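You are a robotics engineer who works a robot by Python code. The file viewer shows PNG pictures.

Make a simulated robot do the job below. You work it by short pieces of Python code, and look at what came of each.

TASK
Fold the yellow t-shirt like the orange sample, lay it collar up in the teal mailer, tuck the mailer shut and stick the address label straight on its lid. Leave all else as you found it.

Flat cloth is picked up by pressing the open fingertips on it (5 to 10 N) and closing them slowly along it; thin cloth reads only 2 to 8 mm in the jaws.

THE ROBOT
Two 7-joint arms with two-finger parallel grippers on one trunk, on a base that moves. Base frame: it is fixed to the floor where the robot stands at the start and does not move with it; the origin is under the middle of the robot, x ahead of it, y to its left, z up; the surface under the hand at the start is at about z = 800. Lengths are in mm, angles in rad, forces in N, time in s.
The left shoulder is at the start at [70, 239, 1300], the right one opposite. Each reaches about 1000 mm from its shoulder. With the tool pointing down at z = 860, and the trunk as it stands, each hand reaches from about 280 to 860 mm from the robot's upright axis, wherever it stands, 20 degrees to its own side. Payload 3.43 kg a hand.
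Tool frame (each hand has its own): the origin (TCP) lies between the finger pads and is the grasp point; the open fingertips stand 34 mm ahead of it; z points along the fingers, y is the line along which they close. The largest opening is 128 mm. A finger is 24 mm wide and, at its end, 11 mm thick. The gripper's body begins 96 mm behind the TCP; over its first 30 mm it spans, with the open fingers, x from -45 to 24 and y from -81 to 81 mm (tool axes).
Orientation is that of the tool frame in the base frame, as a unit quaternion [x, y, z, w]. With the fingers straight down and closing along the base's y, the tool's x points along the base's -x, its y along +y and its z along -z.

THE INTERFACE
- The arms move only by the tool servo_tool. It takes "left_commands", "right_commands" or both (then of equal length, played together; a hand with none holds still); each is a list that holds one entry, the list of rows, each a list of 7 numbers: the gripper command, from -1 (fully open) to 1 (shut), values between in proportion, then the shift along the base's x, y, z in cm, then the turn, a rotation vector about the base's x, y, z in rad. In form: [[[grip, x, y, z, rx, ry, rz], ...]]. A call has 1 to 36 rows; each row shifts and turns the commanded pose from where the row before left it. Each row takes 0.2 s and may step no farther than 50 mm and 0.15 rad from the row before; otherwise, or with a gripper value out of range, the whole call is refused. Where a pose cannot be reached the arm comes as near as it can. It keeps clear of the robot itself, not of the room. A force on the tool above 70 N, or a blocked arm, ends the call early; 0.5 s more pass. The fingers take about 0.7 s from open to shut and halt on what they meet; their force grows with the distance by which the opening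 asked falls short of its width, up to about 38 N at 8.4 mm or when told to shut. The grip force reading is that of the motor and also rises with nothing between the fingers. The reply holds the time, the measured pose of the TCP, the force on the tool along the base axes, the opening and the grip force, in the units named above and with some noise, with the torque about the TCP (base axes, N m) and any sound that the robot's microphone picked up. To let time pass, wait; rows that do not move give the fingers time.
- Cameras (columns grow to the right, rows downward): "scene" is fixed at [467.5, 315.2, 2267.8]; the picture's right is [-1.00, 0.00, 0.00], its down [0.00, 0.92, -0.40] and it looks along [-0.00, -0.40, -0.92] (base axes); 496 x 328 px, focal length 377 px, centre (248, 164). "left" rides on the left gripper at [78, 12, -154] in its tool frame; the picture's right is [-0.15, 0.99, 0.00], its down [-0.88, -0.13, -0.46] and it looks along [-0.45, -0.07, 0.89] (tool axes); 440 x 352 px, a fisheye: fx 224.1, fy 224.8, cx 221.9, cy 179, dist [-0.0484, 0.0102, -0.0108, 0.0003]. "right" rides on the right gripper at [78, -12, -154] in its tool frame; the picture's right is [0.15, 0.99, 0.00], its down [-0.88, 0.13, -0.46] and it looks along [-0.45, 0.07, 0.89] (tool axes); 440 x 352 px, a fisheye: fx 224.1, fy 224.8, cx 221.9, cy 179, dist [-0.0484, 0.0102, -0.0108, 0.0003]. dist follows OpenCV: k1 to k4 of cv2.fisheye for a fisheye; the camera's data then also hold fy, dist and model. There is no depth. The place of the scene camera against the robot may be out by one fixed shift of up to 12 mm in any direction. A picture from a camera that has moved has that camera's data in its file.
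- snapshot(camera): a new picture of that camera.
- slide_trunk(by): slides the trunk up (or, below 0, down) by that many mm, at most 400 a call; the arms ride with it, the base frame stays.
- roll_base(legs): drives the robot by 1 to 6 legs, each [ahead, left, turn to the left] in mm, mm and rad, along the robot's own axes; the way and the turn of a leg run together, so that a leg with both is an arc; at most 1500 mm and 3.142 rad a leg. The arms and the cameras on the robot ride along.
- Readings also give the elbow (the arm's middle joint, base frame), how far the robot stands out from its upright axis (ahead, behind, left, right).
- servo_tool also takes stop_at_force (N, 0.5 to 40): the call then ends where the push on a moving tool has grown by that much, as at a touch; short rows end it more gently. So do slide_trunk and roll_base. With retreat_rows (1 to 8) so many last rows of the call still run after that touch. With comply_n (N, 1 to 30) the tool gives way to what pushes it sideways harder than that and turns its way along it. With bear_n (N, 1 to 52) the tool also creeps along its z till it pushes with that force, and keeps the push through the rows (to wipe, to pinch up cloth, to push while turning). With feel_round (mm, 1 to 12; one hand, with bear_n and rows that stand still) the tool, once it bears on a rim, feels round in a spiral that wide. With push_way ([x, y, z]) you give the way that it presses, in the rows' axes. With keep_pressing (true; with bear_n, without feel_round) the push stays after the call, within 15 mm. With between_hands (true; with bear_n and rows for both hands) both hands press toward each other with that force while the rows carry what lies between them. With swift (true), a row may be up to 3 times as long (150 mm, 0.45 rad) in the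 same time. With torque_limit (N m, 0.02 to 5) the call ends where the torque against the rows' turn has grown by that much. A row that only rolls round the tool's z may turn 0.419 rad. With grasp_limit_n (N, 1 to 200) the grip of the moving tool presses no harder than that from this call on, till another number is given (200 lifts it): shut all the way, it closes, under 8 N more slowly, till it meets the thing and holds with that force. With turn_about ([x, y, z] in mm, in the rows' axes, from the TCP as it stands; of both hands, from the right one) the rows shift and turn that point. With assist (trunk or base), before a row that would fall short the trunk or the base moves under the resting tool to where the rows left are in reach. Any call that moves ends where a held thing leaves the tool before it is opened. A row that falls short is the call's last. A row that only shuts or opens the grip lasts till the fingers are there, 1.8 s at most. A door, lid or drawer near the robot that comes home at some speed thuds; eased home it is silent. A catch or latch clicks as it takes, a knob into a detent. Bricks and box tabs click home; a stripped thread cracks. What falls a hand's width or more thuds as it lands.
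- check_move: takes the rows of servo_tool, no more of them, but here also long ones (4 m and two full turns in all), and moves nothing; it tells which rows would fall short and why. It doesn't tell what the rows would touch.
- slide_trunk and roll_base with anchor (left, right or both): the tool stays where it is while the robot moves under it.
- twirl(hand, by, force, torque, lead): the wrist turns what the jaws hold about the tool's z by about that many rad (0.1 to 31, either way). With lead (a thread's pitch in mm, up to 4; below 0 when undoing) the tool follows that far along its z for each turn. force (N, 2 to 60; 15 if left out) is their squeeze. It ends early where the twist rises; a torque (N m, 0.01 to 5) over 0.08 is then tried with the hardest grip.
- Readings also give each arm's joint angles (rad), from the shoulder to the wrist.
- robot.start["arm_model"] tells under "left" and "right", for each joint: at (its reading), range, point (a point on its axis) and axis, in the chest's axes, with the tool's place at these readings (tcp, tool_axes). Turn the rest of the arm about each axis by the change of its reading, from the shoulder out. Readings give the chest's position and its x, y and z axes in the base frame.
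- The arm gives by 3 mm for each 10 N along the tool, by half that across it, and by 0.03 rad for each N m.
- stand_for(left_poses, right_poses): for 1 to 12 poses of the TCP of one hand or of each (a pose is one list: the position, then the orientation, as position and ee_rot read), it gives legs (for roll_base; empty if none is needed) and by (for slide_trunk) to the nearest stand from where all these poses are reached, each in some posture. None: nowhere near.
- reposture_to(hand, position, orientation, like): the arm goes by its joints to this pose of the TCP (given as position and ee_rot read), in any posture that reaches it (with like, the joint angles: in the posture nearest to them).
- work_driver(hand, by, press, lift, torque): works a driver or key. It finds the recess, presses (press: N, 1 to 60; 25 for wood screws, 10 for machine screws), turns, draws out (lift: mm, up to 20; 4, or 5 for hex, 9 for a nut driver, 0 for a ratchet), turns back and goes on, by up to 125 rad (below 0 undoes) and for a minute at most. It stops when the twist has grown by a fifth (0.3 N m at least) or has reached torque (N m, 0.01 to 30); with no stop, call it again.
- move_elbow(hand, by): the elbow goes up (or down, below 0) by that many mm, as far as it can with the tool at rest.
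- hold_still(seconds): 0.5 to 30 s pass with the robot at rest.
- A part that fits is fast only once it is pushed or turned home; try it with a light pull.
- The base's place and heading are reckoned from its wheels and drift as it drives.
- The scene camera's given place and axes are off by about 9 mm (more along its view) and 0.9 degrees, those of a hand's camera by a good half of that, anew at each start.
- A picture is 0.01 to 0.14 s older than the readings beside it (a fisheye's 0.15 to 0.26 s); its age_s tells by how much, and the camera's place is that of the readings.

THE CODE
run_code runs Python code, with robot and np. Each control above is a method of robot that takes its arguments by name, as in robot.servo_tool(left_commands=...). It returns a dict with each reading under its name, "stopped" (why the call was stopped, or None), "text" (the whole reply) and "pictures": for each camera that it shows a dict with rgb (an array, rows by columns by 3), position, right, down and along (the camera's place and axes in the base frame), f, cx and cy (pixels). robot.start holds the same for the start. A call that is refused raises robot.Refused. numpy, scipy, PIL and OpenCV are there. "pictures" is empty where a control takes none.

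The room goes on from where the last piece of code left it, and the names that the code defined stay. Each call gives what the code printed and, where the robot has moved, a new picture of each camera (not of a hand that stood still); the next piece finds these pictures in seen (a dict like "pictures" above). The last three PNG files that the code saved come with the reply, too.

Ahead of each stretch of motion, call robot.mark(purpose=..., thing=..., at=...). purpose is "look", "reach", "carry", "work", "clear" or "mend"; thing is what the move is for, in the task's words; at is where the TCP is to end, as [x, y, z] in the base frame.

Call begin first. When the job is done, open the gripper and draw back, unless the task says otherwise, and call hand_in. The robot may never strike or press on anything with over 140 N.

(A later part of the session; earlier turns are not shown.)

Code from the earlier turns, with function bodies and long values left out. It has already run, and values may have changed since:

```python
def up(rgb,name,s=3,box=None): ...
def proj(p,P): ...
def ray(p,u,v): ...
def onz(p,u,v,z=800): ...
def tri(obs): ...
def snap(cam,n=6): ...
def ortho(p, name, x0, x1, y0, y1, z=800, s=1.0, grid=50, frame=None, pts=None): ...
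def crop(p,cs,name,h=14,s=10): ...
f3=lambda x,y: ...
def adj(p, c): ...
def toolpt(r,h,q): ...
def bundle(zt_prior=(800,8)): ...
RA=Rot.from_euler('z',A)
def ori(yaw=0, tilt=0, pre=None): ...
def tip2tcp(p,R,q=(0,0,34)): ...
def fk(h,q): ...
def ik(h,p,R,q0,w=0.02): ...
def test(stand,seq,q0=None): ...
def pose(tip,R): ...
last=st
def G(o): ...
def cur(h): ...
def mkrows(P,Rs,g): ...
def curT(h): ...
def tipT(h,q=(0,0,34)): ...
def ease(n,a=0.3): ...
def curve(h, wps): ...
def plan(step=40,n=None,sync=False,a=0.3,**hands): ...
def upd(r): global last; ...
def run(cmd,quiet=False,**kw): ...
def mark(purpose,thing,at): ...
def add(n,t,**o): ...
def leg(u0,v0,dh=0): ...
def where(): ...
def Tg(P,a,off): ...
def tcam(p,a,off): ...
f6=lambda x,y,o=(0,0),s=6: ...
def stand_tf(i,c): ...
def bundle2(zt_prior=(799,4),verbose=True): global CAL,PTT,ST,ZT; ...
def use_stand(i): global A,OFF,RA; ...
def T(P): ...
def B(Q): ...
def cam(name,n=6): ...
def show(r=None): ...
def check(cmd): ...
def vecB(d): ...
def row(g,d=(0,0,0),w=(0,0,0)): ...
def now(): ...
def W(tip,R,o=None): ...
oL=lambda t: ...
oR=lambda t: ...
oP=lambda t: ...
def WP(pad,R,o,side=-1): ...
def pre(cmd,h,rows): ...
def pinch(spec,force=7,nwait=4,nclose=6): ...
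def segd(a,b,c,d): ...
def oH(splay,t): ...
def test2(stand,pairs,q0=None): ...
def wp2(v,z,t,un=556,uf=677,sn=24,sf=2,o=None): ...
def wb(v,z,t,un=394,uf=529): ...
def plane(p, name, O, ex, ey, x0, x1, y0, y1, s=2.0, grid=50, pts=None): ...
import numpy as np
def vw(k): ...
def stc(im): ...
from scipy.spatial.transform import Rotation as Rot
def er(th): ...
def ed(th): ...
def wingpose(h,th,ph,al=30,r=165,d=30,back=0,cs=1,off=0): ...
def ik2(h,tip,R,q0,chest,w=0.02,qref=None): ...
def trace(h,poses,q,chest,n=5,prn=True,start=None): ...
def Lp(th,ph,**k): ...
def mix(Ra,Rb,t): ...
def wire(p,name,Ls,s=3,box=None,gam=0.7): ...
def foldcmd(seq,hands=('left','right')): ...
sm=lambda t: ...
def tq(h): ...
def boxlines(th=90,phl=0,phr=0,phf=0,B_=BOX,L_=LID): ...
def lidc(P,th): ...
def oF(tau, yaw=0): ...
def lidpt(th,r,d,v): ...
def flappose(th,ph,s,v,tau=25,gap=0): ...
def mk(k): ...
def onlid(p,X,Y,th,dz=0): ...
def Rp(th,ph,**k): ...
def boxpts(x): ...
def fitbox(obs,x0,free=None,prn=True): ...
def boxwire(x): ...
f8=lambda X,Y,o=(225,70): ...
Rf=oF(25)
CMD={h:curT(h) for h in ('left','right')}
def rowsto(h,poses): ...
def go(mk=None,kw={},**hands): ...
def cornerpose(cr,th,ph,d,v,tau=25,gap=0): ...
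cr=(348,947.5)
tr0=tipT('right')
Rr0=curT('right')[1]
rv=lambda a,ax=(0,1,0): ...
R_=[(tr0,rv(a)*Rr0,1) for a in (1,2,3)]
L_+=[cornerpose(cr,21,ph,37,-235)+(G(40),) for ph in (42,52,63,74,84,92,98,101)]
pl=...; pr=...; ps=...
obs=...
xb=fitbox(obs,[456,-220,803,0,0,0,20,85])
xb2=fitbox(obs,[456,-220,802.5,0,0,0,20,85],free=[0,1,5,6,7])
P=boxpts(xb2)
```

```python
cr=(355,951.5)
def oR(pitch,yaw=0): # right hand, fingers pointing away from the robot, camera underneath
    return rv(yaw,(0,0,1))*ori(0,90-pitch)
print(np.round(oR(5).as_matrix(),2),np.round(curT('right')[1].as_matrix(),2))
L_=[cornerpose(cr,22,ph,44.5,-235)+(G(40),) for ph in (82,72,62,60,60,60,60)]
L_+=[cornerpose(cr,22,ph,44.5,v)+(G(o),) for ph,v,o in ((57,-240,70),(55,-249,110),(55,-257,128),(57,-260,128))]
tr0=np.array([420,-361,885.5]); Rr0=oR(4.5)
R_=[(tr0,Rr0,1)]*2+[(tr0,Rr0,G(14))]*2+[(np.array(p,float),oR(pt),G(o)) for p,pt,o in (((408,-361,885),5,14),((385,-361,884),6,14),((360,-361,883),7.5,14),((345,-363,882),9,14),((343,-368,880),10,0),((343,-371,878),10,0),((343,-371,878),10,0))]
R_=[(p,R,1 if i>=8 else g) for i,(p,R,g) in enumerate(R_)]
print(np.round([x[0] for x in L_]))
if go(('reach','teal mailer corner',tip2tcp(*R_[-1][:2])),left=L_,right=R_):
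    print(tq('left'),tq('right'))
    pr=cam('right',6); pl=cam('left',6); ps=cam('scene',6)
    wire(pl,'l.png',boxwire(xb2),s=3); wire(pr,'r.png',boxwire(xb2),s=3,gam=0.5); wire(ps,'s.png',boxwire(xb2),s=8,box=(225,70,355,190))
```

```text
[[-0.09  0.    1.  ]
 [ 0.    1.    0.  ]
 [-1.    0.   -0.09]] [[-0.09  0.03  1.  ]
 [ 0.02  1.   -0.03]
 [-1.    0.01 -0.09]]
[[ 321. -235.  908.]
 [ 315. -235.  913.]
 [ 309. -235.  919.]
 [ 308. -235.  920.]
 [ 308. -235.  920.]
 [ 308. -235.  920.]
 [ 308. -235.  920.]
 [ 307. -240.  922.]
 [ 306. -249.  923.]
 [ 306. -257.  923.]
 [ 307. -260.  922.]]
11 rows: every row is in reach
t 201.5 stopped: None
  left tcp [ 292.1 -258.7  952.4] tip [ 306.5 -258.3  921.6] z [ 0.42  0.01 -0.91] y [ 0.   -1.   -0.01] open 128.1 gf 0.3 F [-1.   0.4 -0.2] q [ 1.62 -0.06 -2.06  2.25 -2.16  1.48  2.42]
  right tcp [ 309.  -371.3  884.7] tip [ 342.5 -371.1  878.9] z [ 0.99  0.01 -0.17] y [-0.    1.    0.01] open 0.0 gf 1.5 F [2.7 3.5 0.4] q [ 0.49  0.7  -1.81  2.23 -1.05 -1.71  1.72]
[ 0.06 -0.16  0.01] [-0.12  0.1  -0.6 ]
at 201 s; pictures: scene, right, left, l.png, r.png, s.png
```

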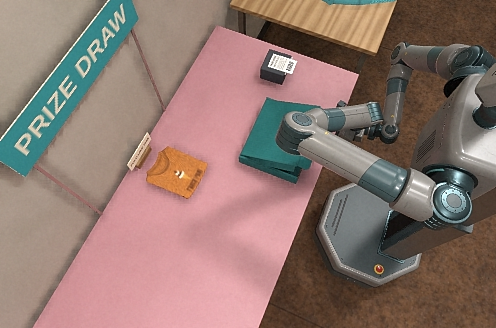

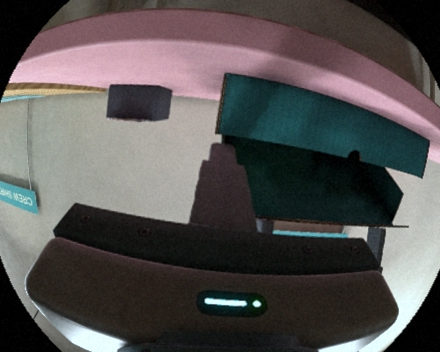

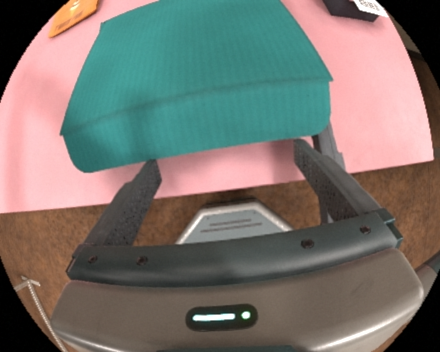

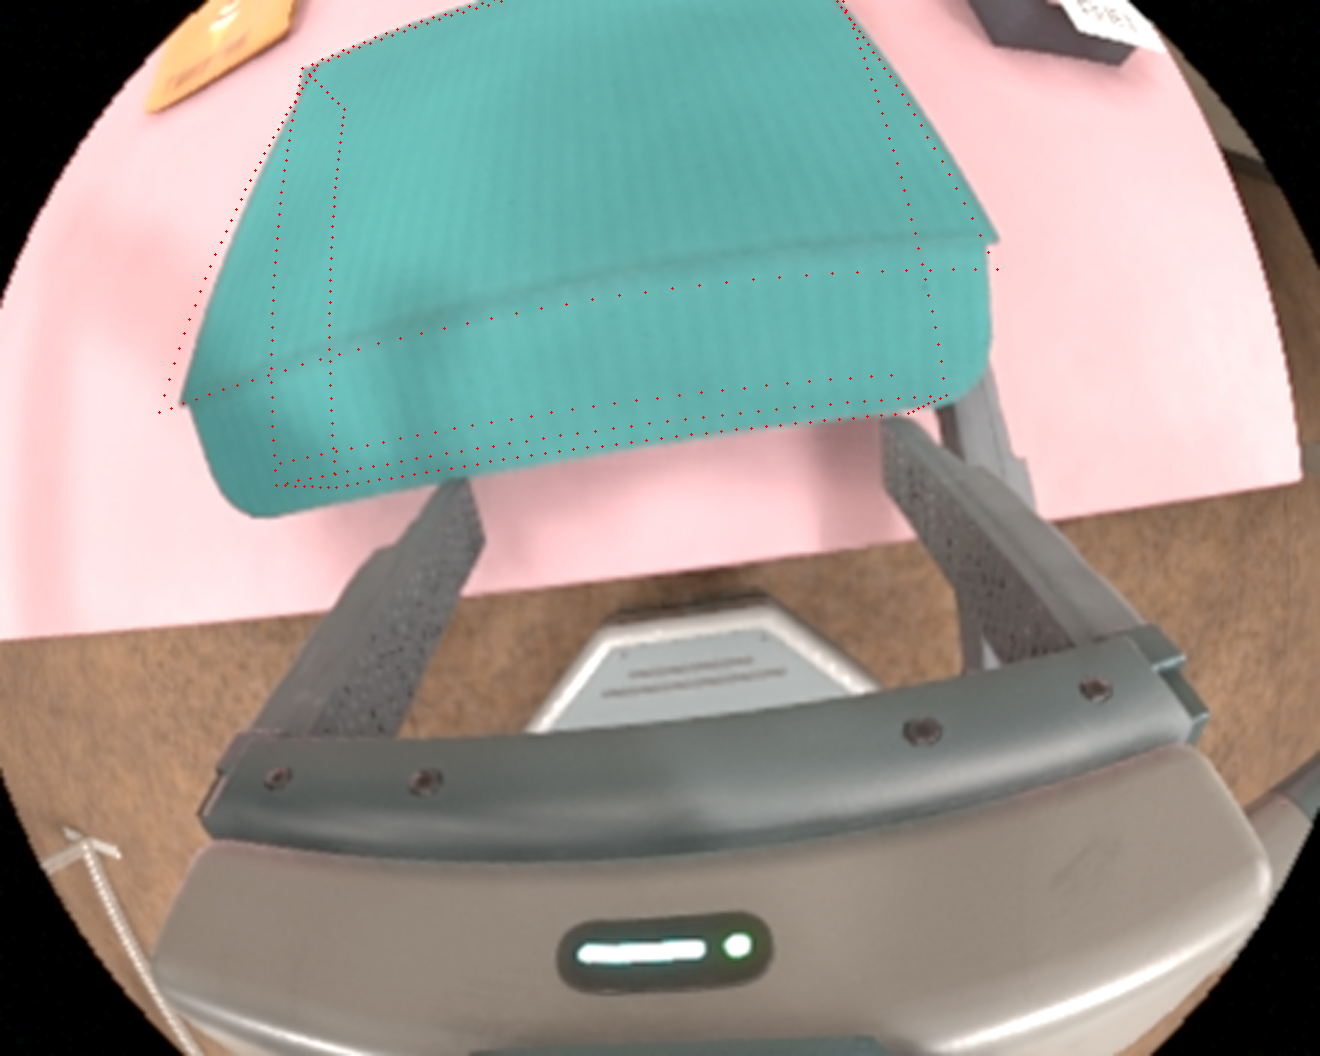

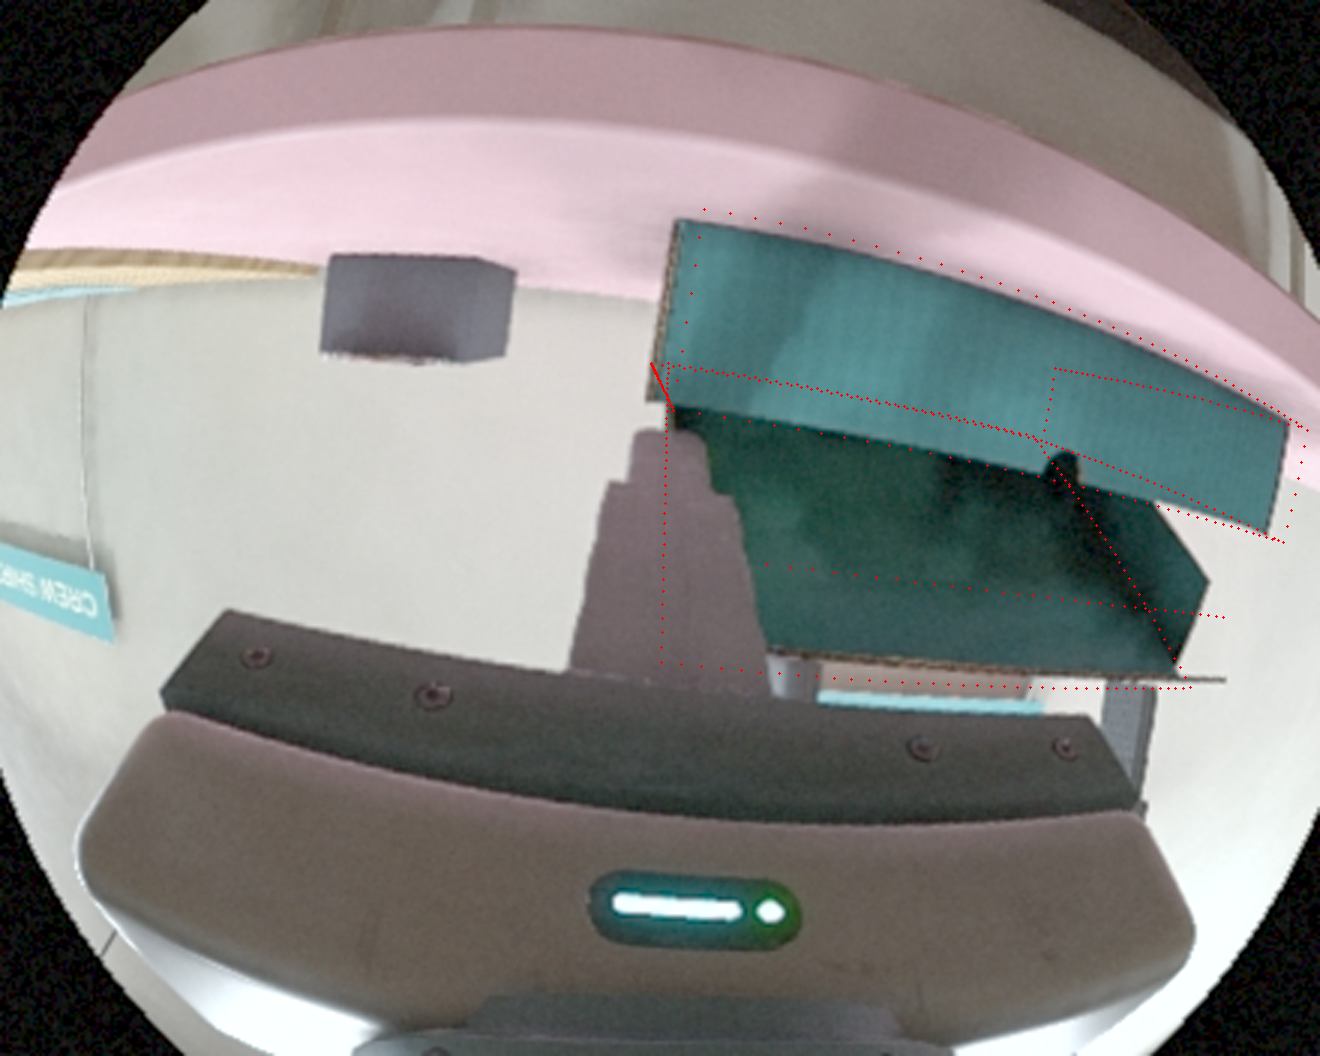

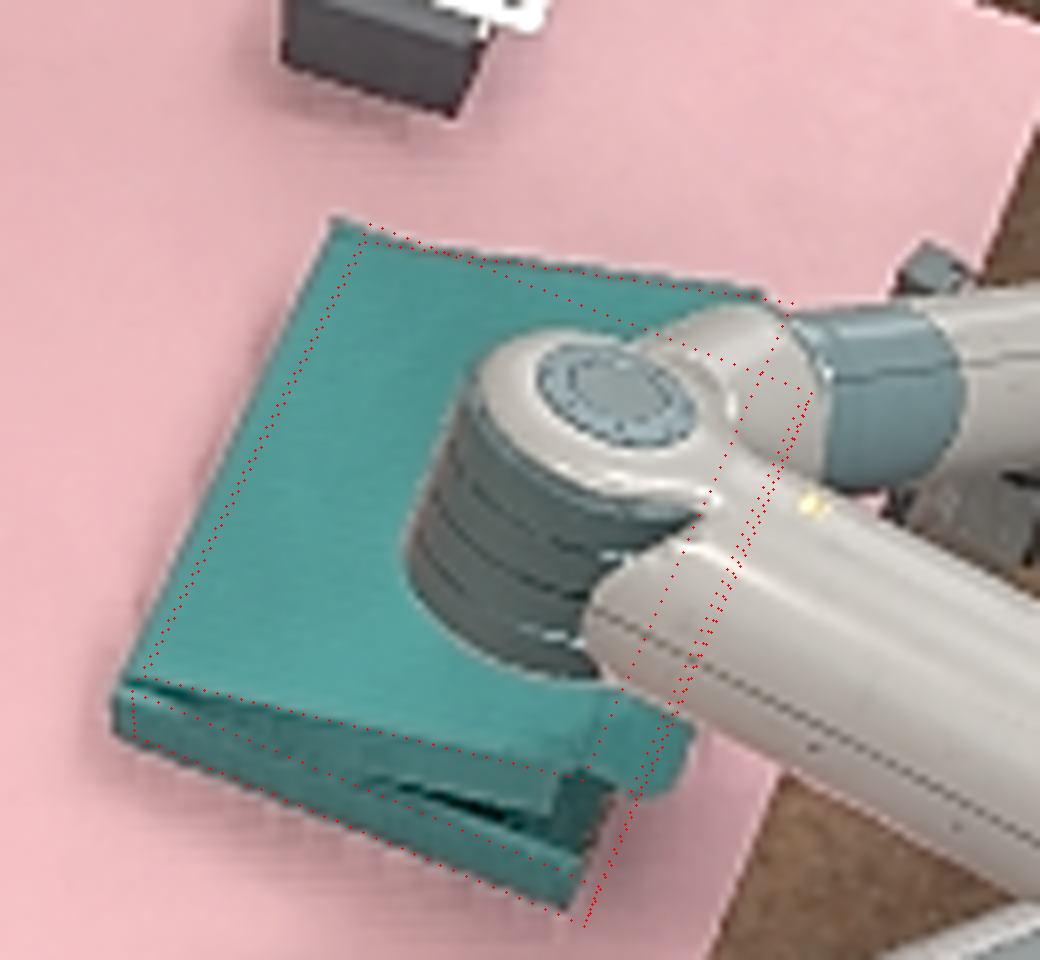

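```python
obs=[(pl,'CL',f3(179,404)),(pl,'CR',f3(999,241)),(pl,'BLt',f3(303,69)),(pl,('TL','TR'),f3(330,506)),(pl,('TL','TR'),f3(850,419)),
     (pr,'FRb',f3(676,219)),(pr,'FRt',f3(647,400)),(pr,'FLt',f3(1268,535)),(pr,'FLb',f3(1290,424)),(pr,('TL','TR'),f3(1100,674)),(pr,('TL','TR'),f3(800,656)),(pr,'CL',f3(1180,676)),
     (ps,'BRt',f8(336,217)),(ps,'BLt',f8(112,695)),(ps,'FLb',f8(567,909)),(ps,'CR',f8(762,293))]
xb=fitbox(obs,[456,-220,803,0,0,0,20,55])
xb2=fitbox(obs,[456,-220,803,0,0,0,20,55],free=[0,1,2,5,6,7])
P=boxpts(xb2); print({k:np.round(v,1) for k,v in P.items()})
print(np.round(tipT('left',(12,67.5,34)),1),np.round(tipT('left',(12,-67.5,34)),1))
print('right tip seen at',(proj(pr,tipT('right',(12,0,34)))+0.5)*3-0.5)
```

```text
x [ 469.4 -224.6  803.3   -0.1   -0.3    0.8   20.5   43.9] res [ 0.2 -0.9 -0.4 -0.9 -0.5 -2.5  0.1 -0.1 -0.3 -1.   0.1  0.7  0.8  0.6  1.2 -0.2  0.6 -0.5  1.5 -0.5  0.9 -0.4  1.1 -0.9  1.4 -0.   1.2 -0.3]
x [ 469.  -224.5  802.9    0.     0.     0.9   20.4   43.6] res [ 0.3 -1.1 -0.5 -0.9 -0.4 -2.3  0.1 -0.1 -0.2 -1.2  0.1  0.5  0.8  0.9  1.3  0.1  0.8 -0.6  1.3 -0.6  0.9 -0.3  1.1 -0.8  1.5  0.   1.1 -0.3]
{'FRt': array([ 344.3, -378.9,  860.9]), 'FRb': array([ 344.3, -378.9,  802.9]), 'FLt': array([339.8, -73.9, 860.9]), 'FLb': array([339.8, -73.9, 802.9]), 'BRt': array([ 598.3, -375.1,  860.9]), 'BRb': array([ 598.3, -375.1,  802.9]), 'BLt': array([593.8, -70.1, 860.9]), 'BLb': array([593.8, -70.1, 802.9]), 'CL': array([361.4, -84.3, 945.3]), 'CR': array([ 365.7, -367.8,  945.3]), 'HL': array([591.9, -80.9, 859.4]), 'HR': array([ 596.2, -364.4,  859.4]), 'TL': array([ 313.1, -110.1,  924.5]), 'TR': array([ 316.6, -343.5,  924.5])}
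[ 317.4 -325.9  925.9] [ 317.3 -190.9  927.3]
right tip seen at [670.444 426.902]
at 201 s; pictures: none, as the robot has not moved
```

```python
HG=np.array([594.6,859.4])
def crease(th): return (HG[0]-246*np.cos(np.radians(th)),HG[1]+246*np.sin(np.radians(th)))
def cp(th,ph,d=36,v=-262,gap=0,du=0):
    p,R=cornerpose(crease(th),th,ph,d,v,gap=gap); return p+np.array([du,0,0]),R,G(128)
CMD={h:curT(h) for h in ('left','right')}
L_=[cp(20.4,43.6,50,-260,gap=4),cp(20.4,43.6,43,-261,gap=5),cp(20.4,43.6,37,gap=4),cp(20.4,43.6,36,gap=2),cp(20.4,43.6,36,gap=1)]
R_=[(np.array(p,float),oR(10),1) for p in ((350,-375,879),(357,-378,877),(358,-378,874),(358,-378,871.5),(358,-378,869.5))]
F0=RA.inv().apply(last['right_force'])
if go(('work','teal mailer corner',tip2tcp(*R_[-1][:2])),left=L_,right=R_):
    print('dF right',np.round(RA.inv().apply(last['right_force'])-F0,1),tq('right'))
    pr=cam('right',6); pl=cam('left',6)
    wire(pl,'l.png',boxwire(xb2),s=3); wire(pr,'r.png',boxwire(xb2),s=3,gam=0.5)
```

```text
5 rows: every row is in reach
t 202.8 stopped: None
  left tcp [ 304.3 -262.6  958.9] tip [ 318.8 -262.6  928.1] z [ 0.43 -0.   -0.9 ] y [ 0. -1.  0.] open 127.9 gf 0.1 F [-1.2 -1.2  0.7] q [ 1.64 -0.04 -2.06  2.23 -2.16  1.46  2.4 ]
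  right tcp [ 325.2 -378.   878.5] tip [ 358.7 -378.3  872.8] z [ 0.99 -0.01 -0.17] y [ 0.01  1.   -0.  ] open 0.0 gf 1.2 F [2.8 2.8 7.3] q [ 0.5   0.71 -1.78  2.19 -1.03 -1.68  1.74]
dF right [ 0.1 -0.7  6.9] [-0.11 -0.2  -0.54]
at 203 s; pictures: scene, right, left, l.png, r.png
```

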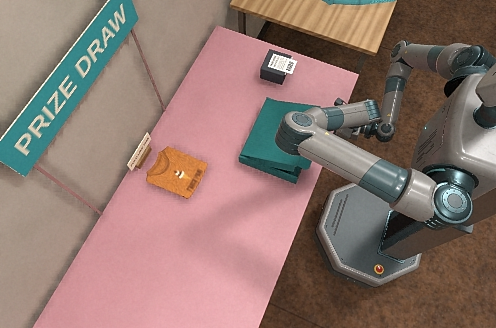

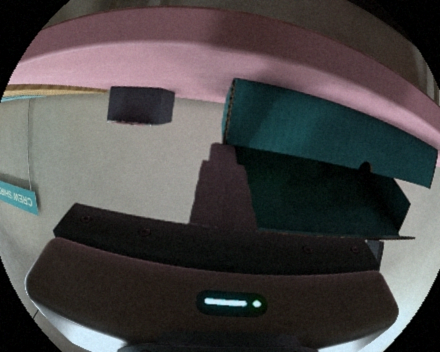

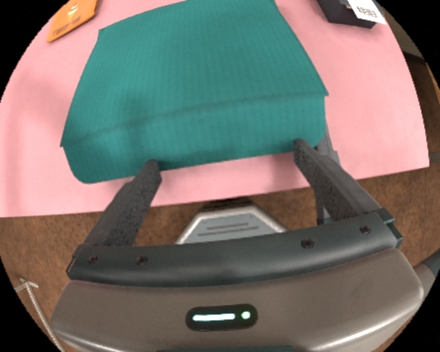

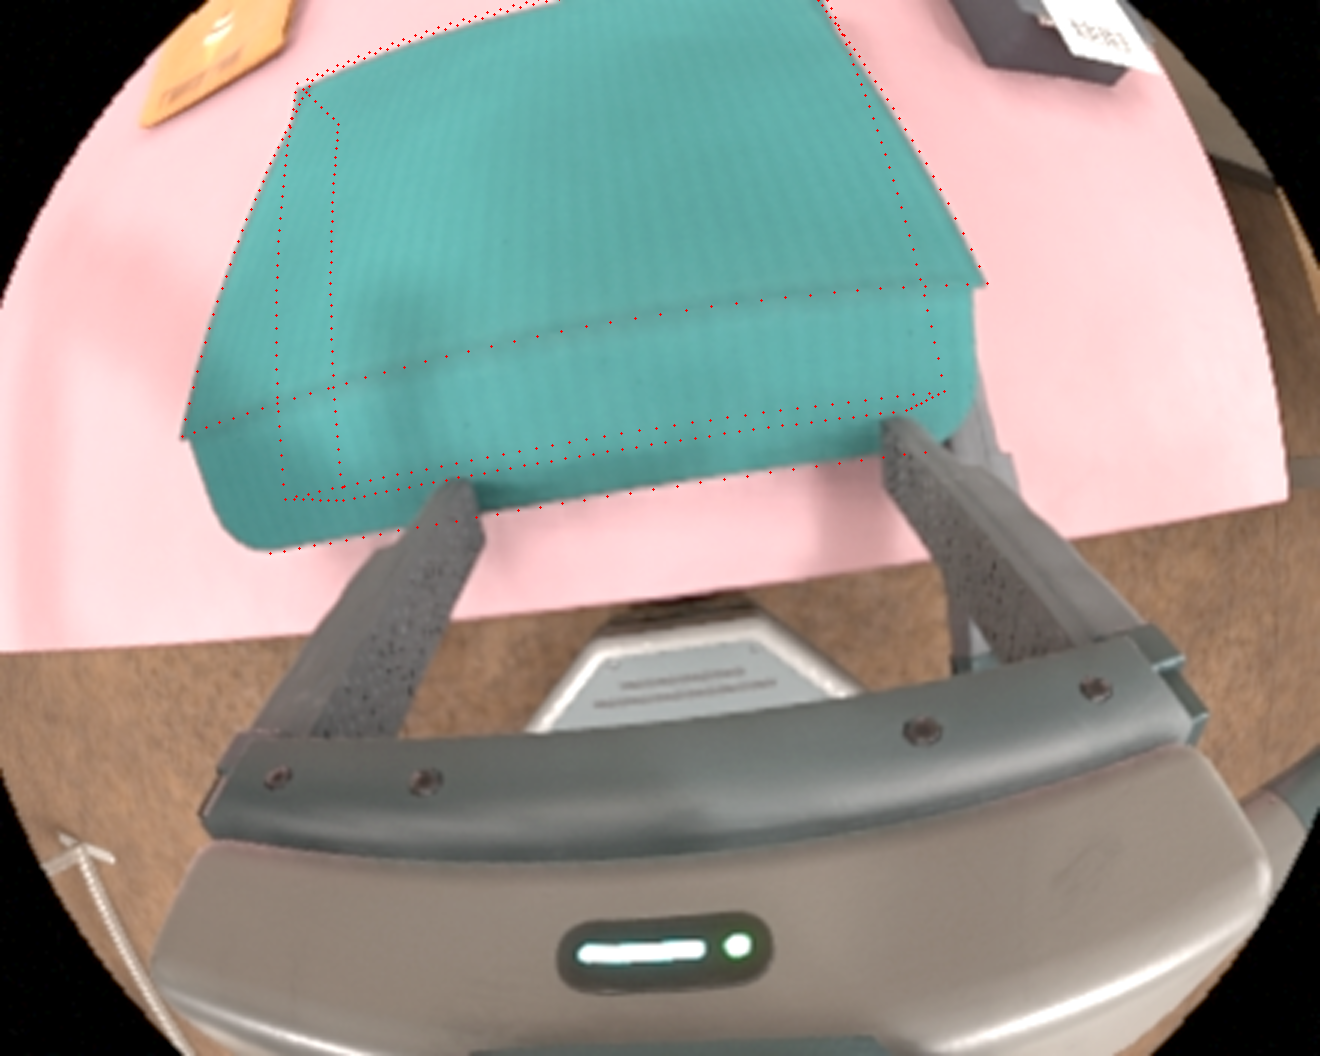

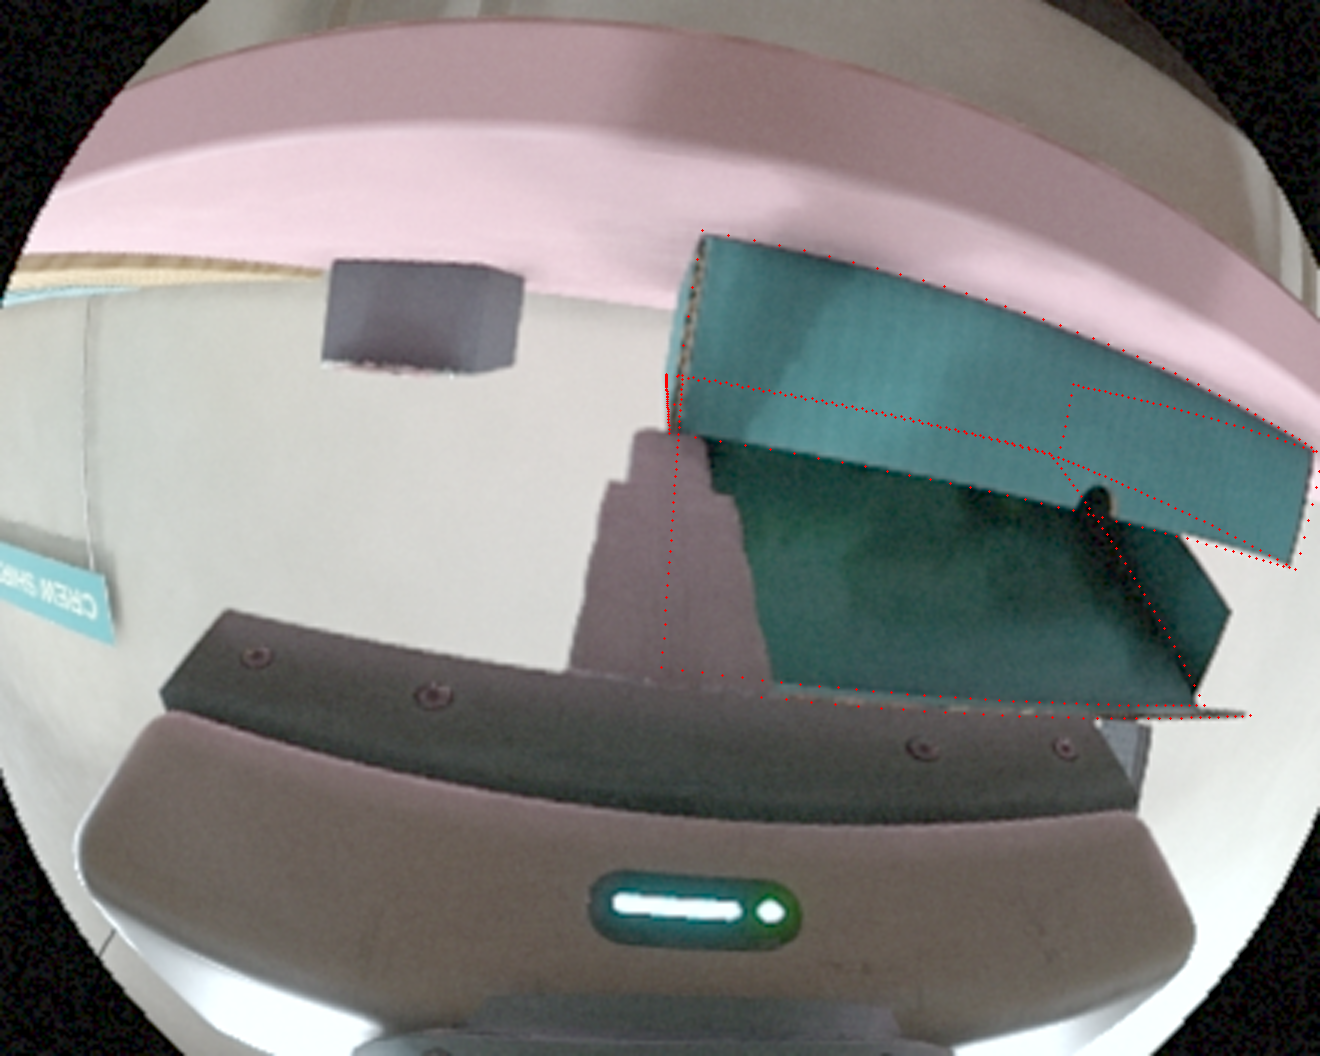

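```python
L_=[cp(20.4,43.6,gap=0.5)]+[cp(th,ph,du=du) for th,ph,du in ((20.2,51,0.3),(19.8,60,0.7),(19.3,69,1.2),(18.7,78,1.7),(18,86,2.2),(17.2,93,2.6),(16.4,98,3),(15.8,101,3))]
R_=[(np.array((358,-378,866.5)),oR(10),1)]
print(np.round([x[0] for x in L_],1))
if go(('work','teal mailer front flap',tip2tcp(*L_[-1][:2])),left=L_,right=R_):
    print('dF right',np.round(RA.inv().apply(last['right_force'])-F0,1),tq('right'),tq('left'))
    pr=cam('right',6); pl=cam('left',6); ps=cam('scene',6)
    xe=xb2.copy(); xe[6:]=(15.8,101)
    wire(pl,'l.png',boxwire(xe),s=3); wire(pr,'r.png',boxwire(xe),s=3,gam=0.5); wire(ps,'s.png',boxwire(xe),s=8,box=(225,70,355,190))
```

```text
[[ 319.4 -262.   927.5]
 [ 321.6 -262.   921.9]
 [ 324.7 -262.   915.3]
 [ 328.5 -262.   909. ]
 [ 333.  -262.   902.9]
 [ 337.4 -262.   897.4]
 [ 341.3 -262.   892.5]
 [ 344.3 -262.   888.3]
 [ 345.8 -262.   885.5]]
9 rows: every row is in reach
t 205.2 stopped: None
  left tcp [ 328.7 -262.5  915.9] tip [ 342.9 -262.8  885. ] z [ 0.42 -0.01 -0.91] y [-0.01 -1.    0.01] open 127.9 gf 0.0 F [-6.8 -0.1  0.3] q [ 1.58 -0.02 -2.13  2.13 -2.24  1.38  2.33]
  right tcp [ 325.8 -377.4  877.9] tip [ 359.4 -377.7  872.6] z [ 0.99 -0.01 -0.15] y [0.01 1.   0.  ] open 0.0 gf 0.9 F [ 3.9  3.2 12.8] q [ 0.5   0.7  -1.78  2.18 -1.04 -1.68  1.75]
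dF right [ 1.2 -0.3 12.4] [-0.12 -0.46 -0.71] [-0.03 -0.11 -0.29]
at 205 s; pictures: scene, left, l.png, r.png, s.png
```

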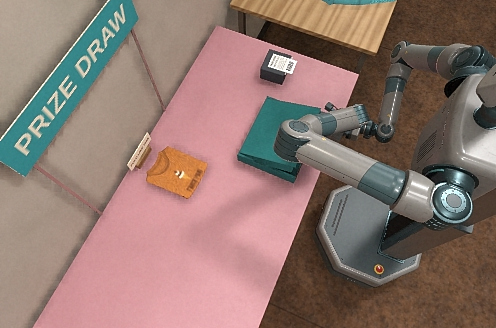

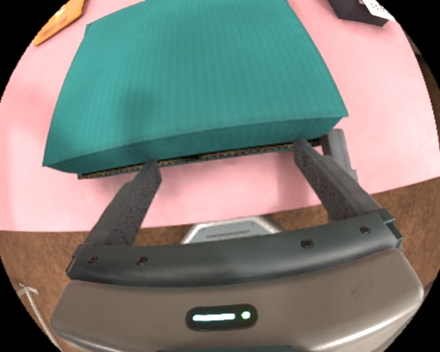

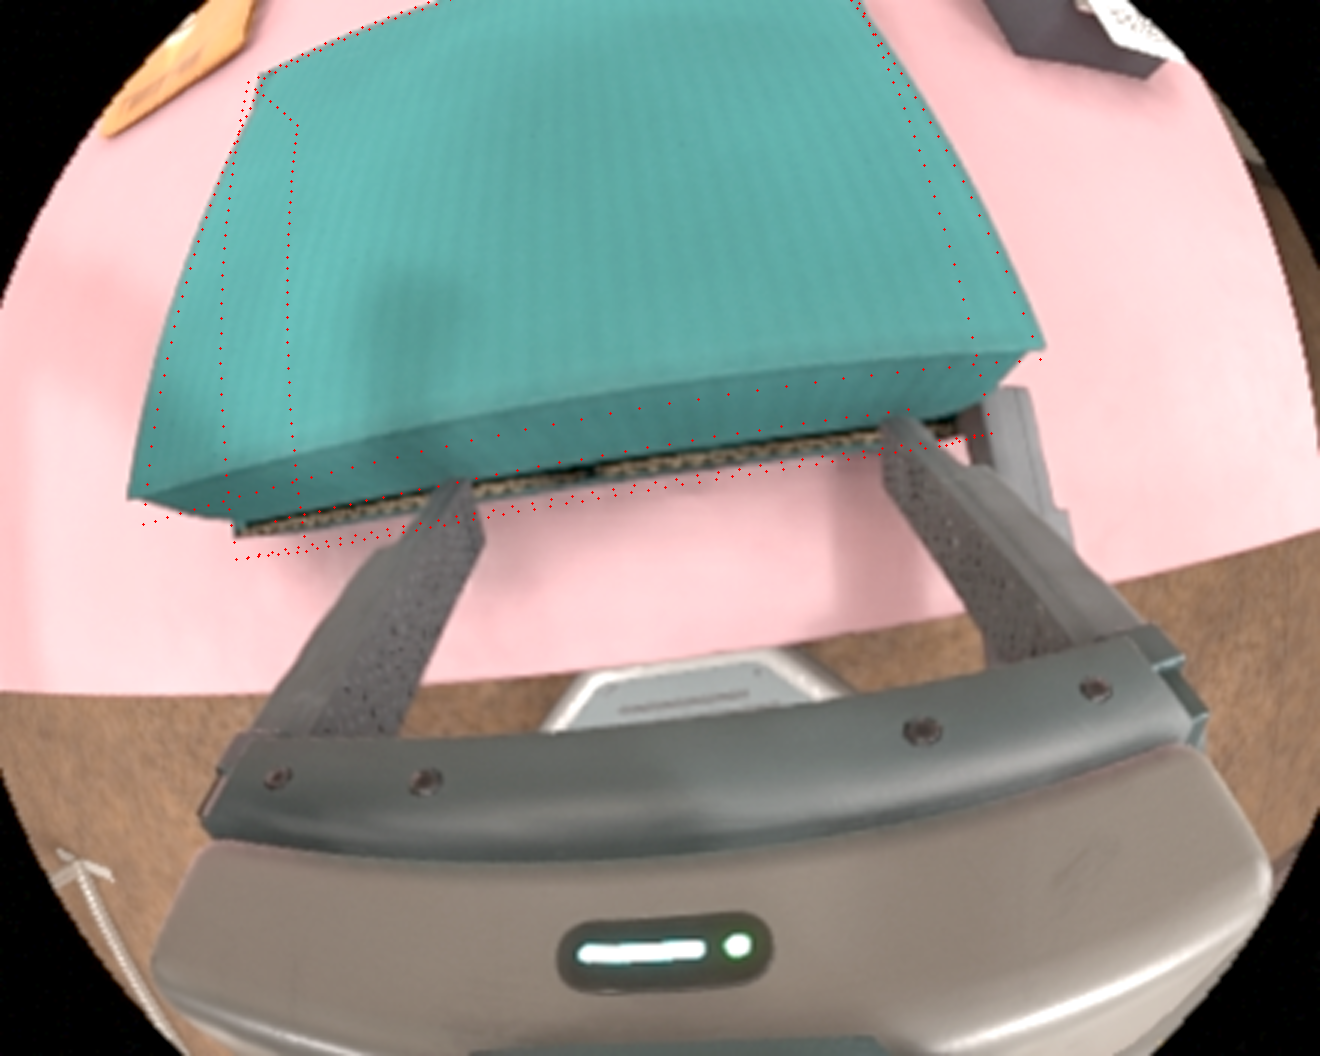

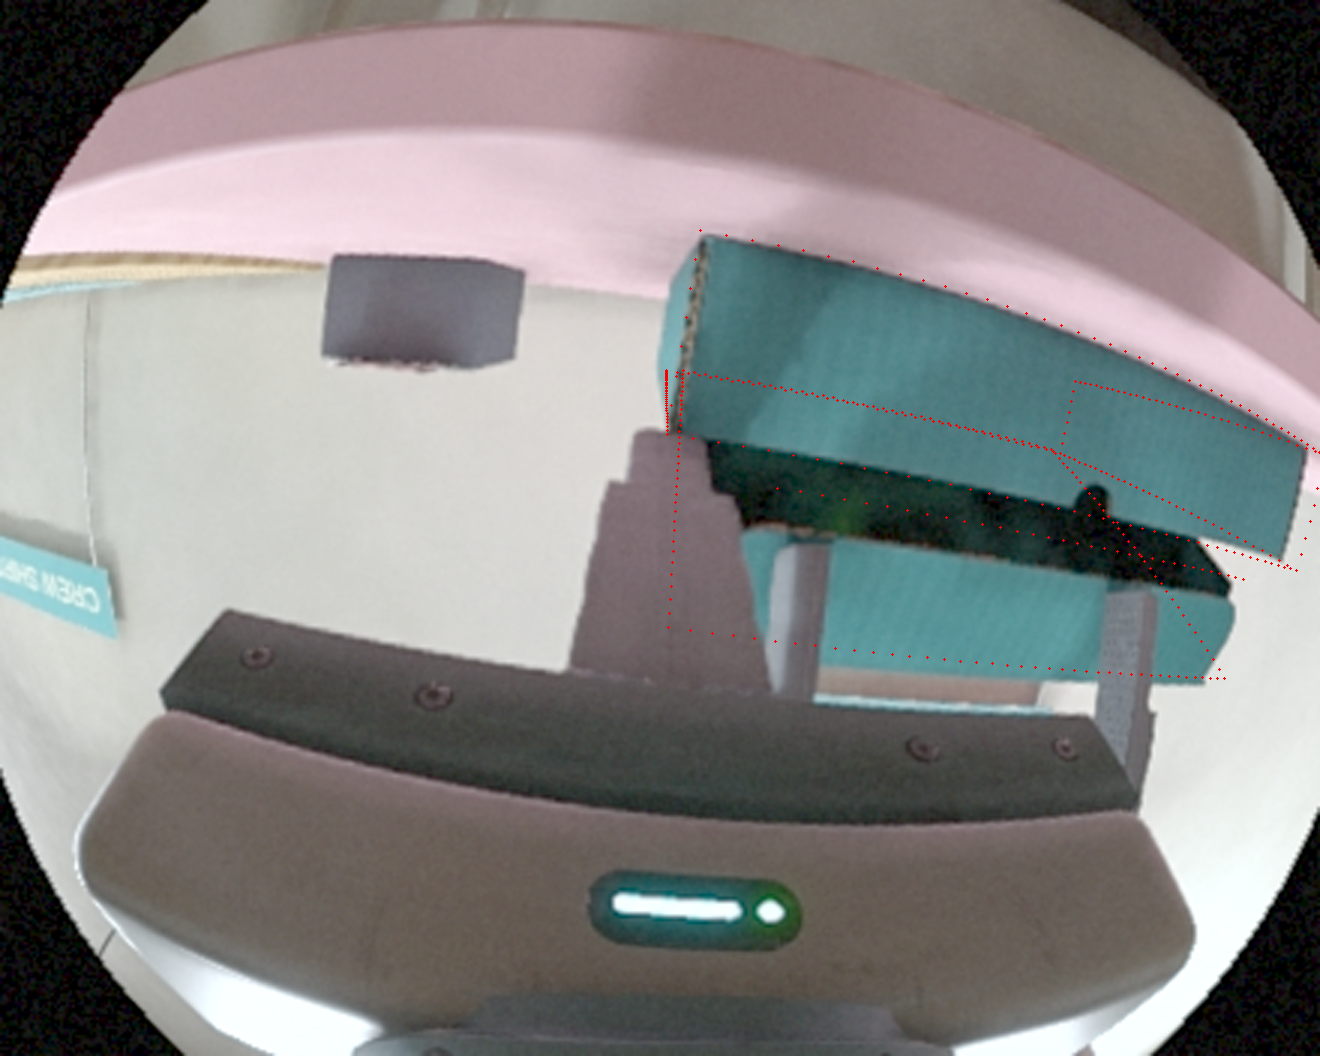

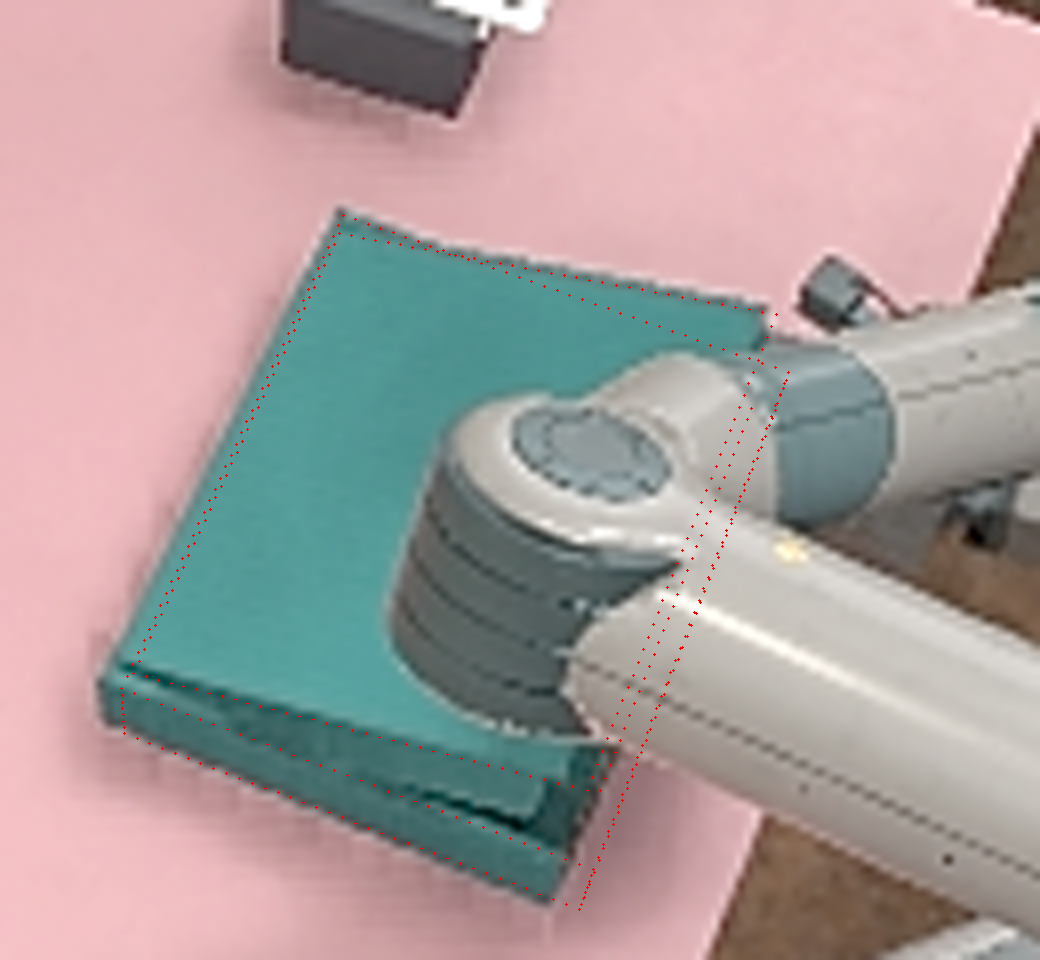

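```python
obs=[(pl,'CL',f3(127,498)),(pl,'CR',f3(1046,348)),(pl,'BLt',f3(260,73)),(pl,('TL','TR'),f3(300,514)),(pl,('TL','TR'),f3(800,428)),(pl,'FLt',f3(234,539)),(pl,('FLt','FRt'),f3(800,448)),
     (pr,'FRb',f3(704,235)),(pr,'FRt',f3(669,430)),(pr,'FLt',f3(1283,561)),(pr,'FLb',f3(1307,452)),(pr,('TL','TR'),f3(1080,574)),(pr,('TL','TR'),f3(860,536)),(pr,'CL',f3(1212,685)),(pr,('CL','CR'),f3(900,671)),
     (ps,'BRt',f8(340,208)),(ps,'BLt',f8(98,678)),(ps,'FLb',f8(551,905)),(ps,'CR',f8(768,310))]
xb2=fitbox(obs,[469,-224,803,0,0,0,17,95],free=[0,1,2,5,6,7])
P=boxpts(xb2); print({k:np.round(v,1) for k,v in P.items()})
for s in (1,-1):
    c_=tipT('left',(12,s*67.5,34)); t=(c_[1]-P['CL'][1])/(P['CR'][1]-P['CL'][1]); crp=P['CL']+(P['CR']-P['CL'])*t
    print(np.round(c_,1),'crease',np.round(crp,1),'dist',np.linalg.norm(c_-crp).round(1))
up(pr['rgb'],'r.png',6,box=(220,130,430,250))
up(pl['rgb'],'l.png',8,box=(240,100,380,190))
```

```text
x [ 473.7 -226.2  802.8    0.     0.    -0.4   17.7   92.9] res [-0.8 -0.9  0.8 -3.1 -1.1 -1.3  0.6 -1.6 -0.7  0.6 -0.9 -0.3 -1.2  0.5  1.2  1.4  1.2  2.5 -0.2 -1.2 -0.4 -1.2 -0.7 -1.3  0.5 -0.1  1.5 -0.3  1.6
 -0.   0.4 -0.7]
{'FRt': array([ 345.7, -377.8,  860.8]), 'FRb': array([ 345.7, -377.8,  802.8]), 'FLt': array([347.8, -72.8, 860.8]), 'FLb': array([347.8, -72.8, 802.8]), 'BRt': array([ 599.7, -379.6,  860.8]), 'BRb': array([ 599.7, -379.6,  802.8]), 'BLt': array([601.8, -74.6, 860.8]), 'BLb': array([601.8, -74.6, 802.8]), 'CL': array([365.4, -83.7, 934.2]), 'CR': array([ 363.4, -367.2,  934.2]), 'HL': array([599.7, -85.3, 859.3]), 'HR': array([ 597.8, -368.8,  859.3]), 'TL': array([ 351.7, -108.6,  883. ]), 'TR': array([ 350. , -342.1,  883. ])}
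[ 353.1 -330.4  890.5] crease [ 363.7 -330.4  934.2] dist 45.0
[ 354.6 -195.4  889.7] crease [ 364.6 -195.4  934.2] dist 45.7
at 205 s; pictures: r.png, l.png
```

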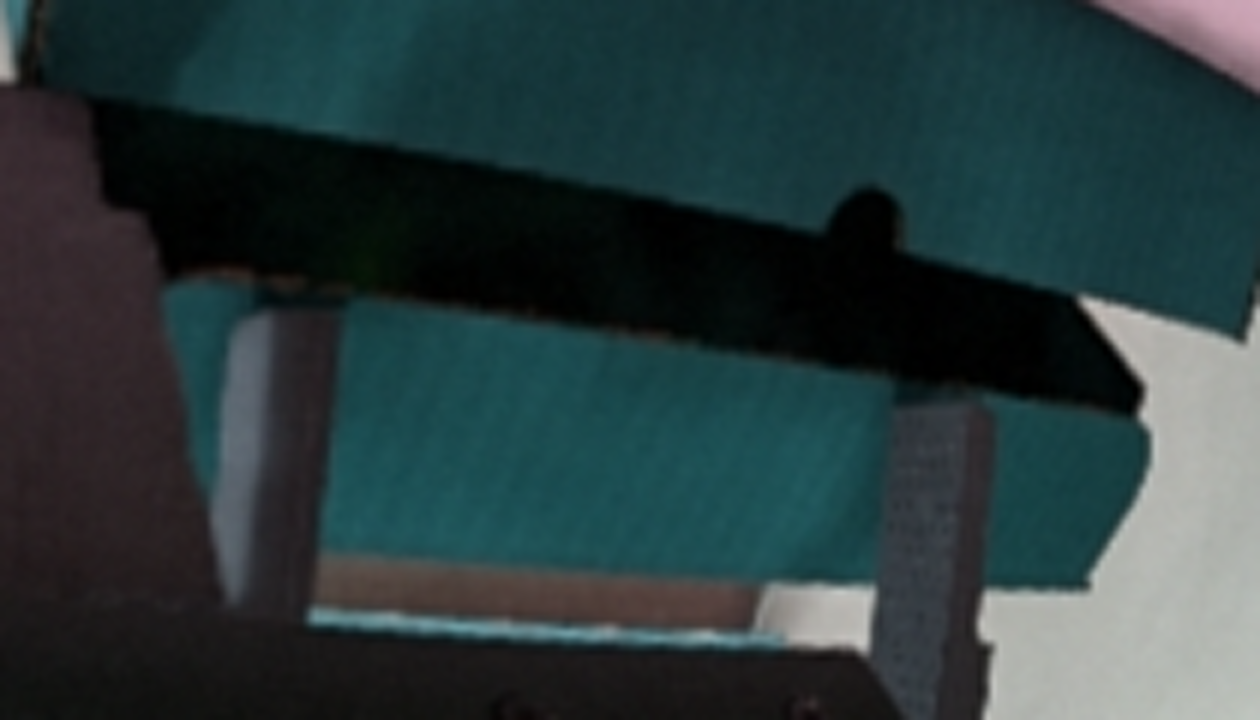

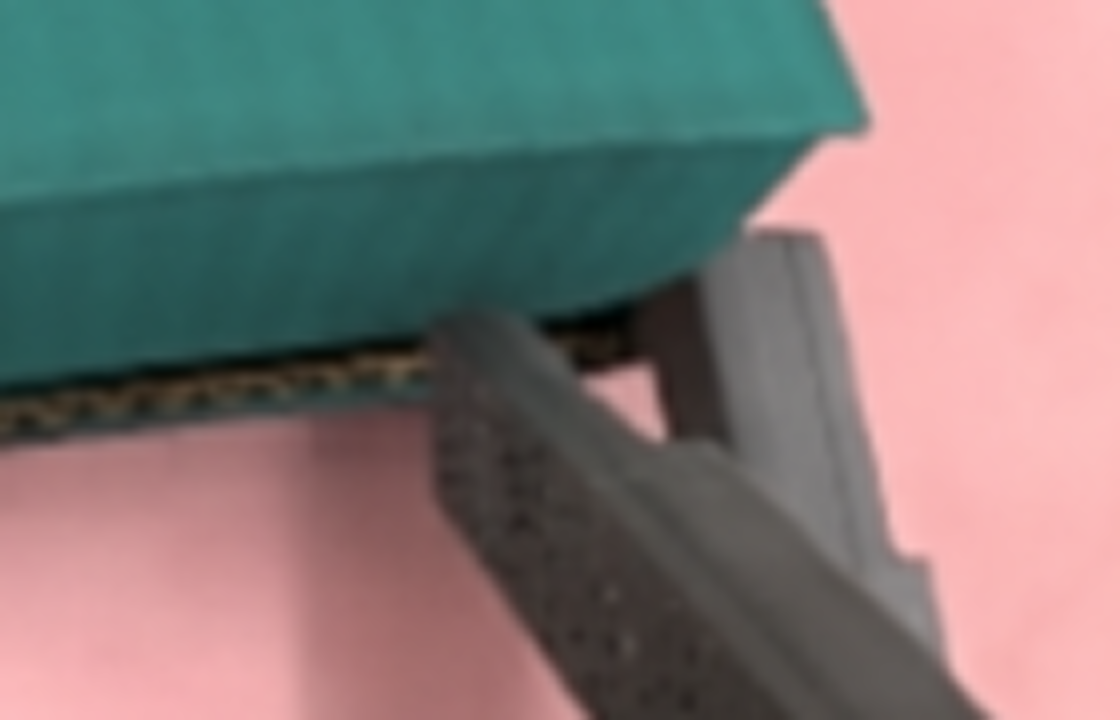

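```python
HG=np.array([598.5,859.3])
def cp(th,ph,d=45,v=-262,gap=0,du=0,tau=25,dz=0):
    p,R=cornerpose(crease(th),th,ph,d,v,gap=gap,tau=tau); return p+np.array([du,0,dz]),R,G(128)
L_=[cp(17.3,96,du=3.3,tau=23),cp(16.5,99,du=3.7,tau=20),cp(15.5,100.5,du=4,tau=17),cp(14.5,100.5,du=4,tau=14)]
print(np.round([x[0] for x in L_],1))
if go(('work','teal mailer front flap',tip2tcp(*L_[-1][:2])),left=L_):
    print(tq('left'),np.round(tipT('left',(12,0,34)),1))
    pr=cam('right',6); pl=cam('left',6); ps=cam('scene',6)
    xe=xb2.copy(); xe[6:]=(14.5,100.5)
    wire(pl,'l.png',boxwire(xe),s=3); wire(pr,'r.png',boxwire(xe),s=6,gam=0.5,box=(210,110,440,250))
```

```text
[[ 345.9 -262.   883.9]
 [ 348.  -262.   880.6]
 [ 348.9 -262.   876.8]
 [ 348.4 -262.   873.2]]
4 rows: every row is in reach
t 206.6 stopped: None
  left tcp [ 338.5 -262.5  905.8] tip [ 346.7 -262.8  872.8] z [ 0.24 -0.01 -0.97] y [-0.01 -1.    0.01] open 127.9 gf 0.1 F [-3.8 -0.5  1.1] q [ 1.58  0.04 -2.09  2.03 -2.04  1.22  2.12]
  right tcp [ 325.9 -377.4  877.9] tip [ 359.5 -377.5  872.6] z [ 0.99 -0.   -0.15] y [0. 1. 0.] open 0.0 gf 2.0 F [ 4.   3.7 12.9] q [ 0.5   0.7  -1.78  2.18 -1.04 -1.68  1.74]
[-0.05  0.03 -0.27] [ 358.3 -262.9  875.7]
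at 207 s; pictures: scene, left, l.png, r.png
```

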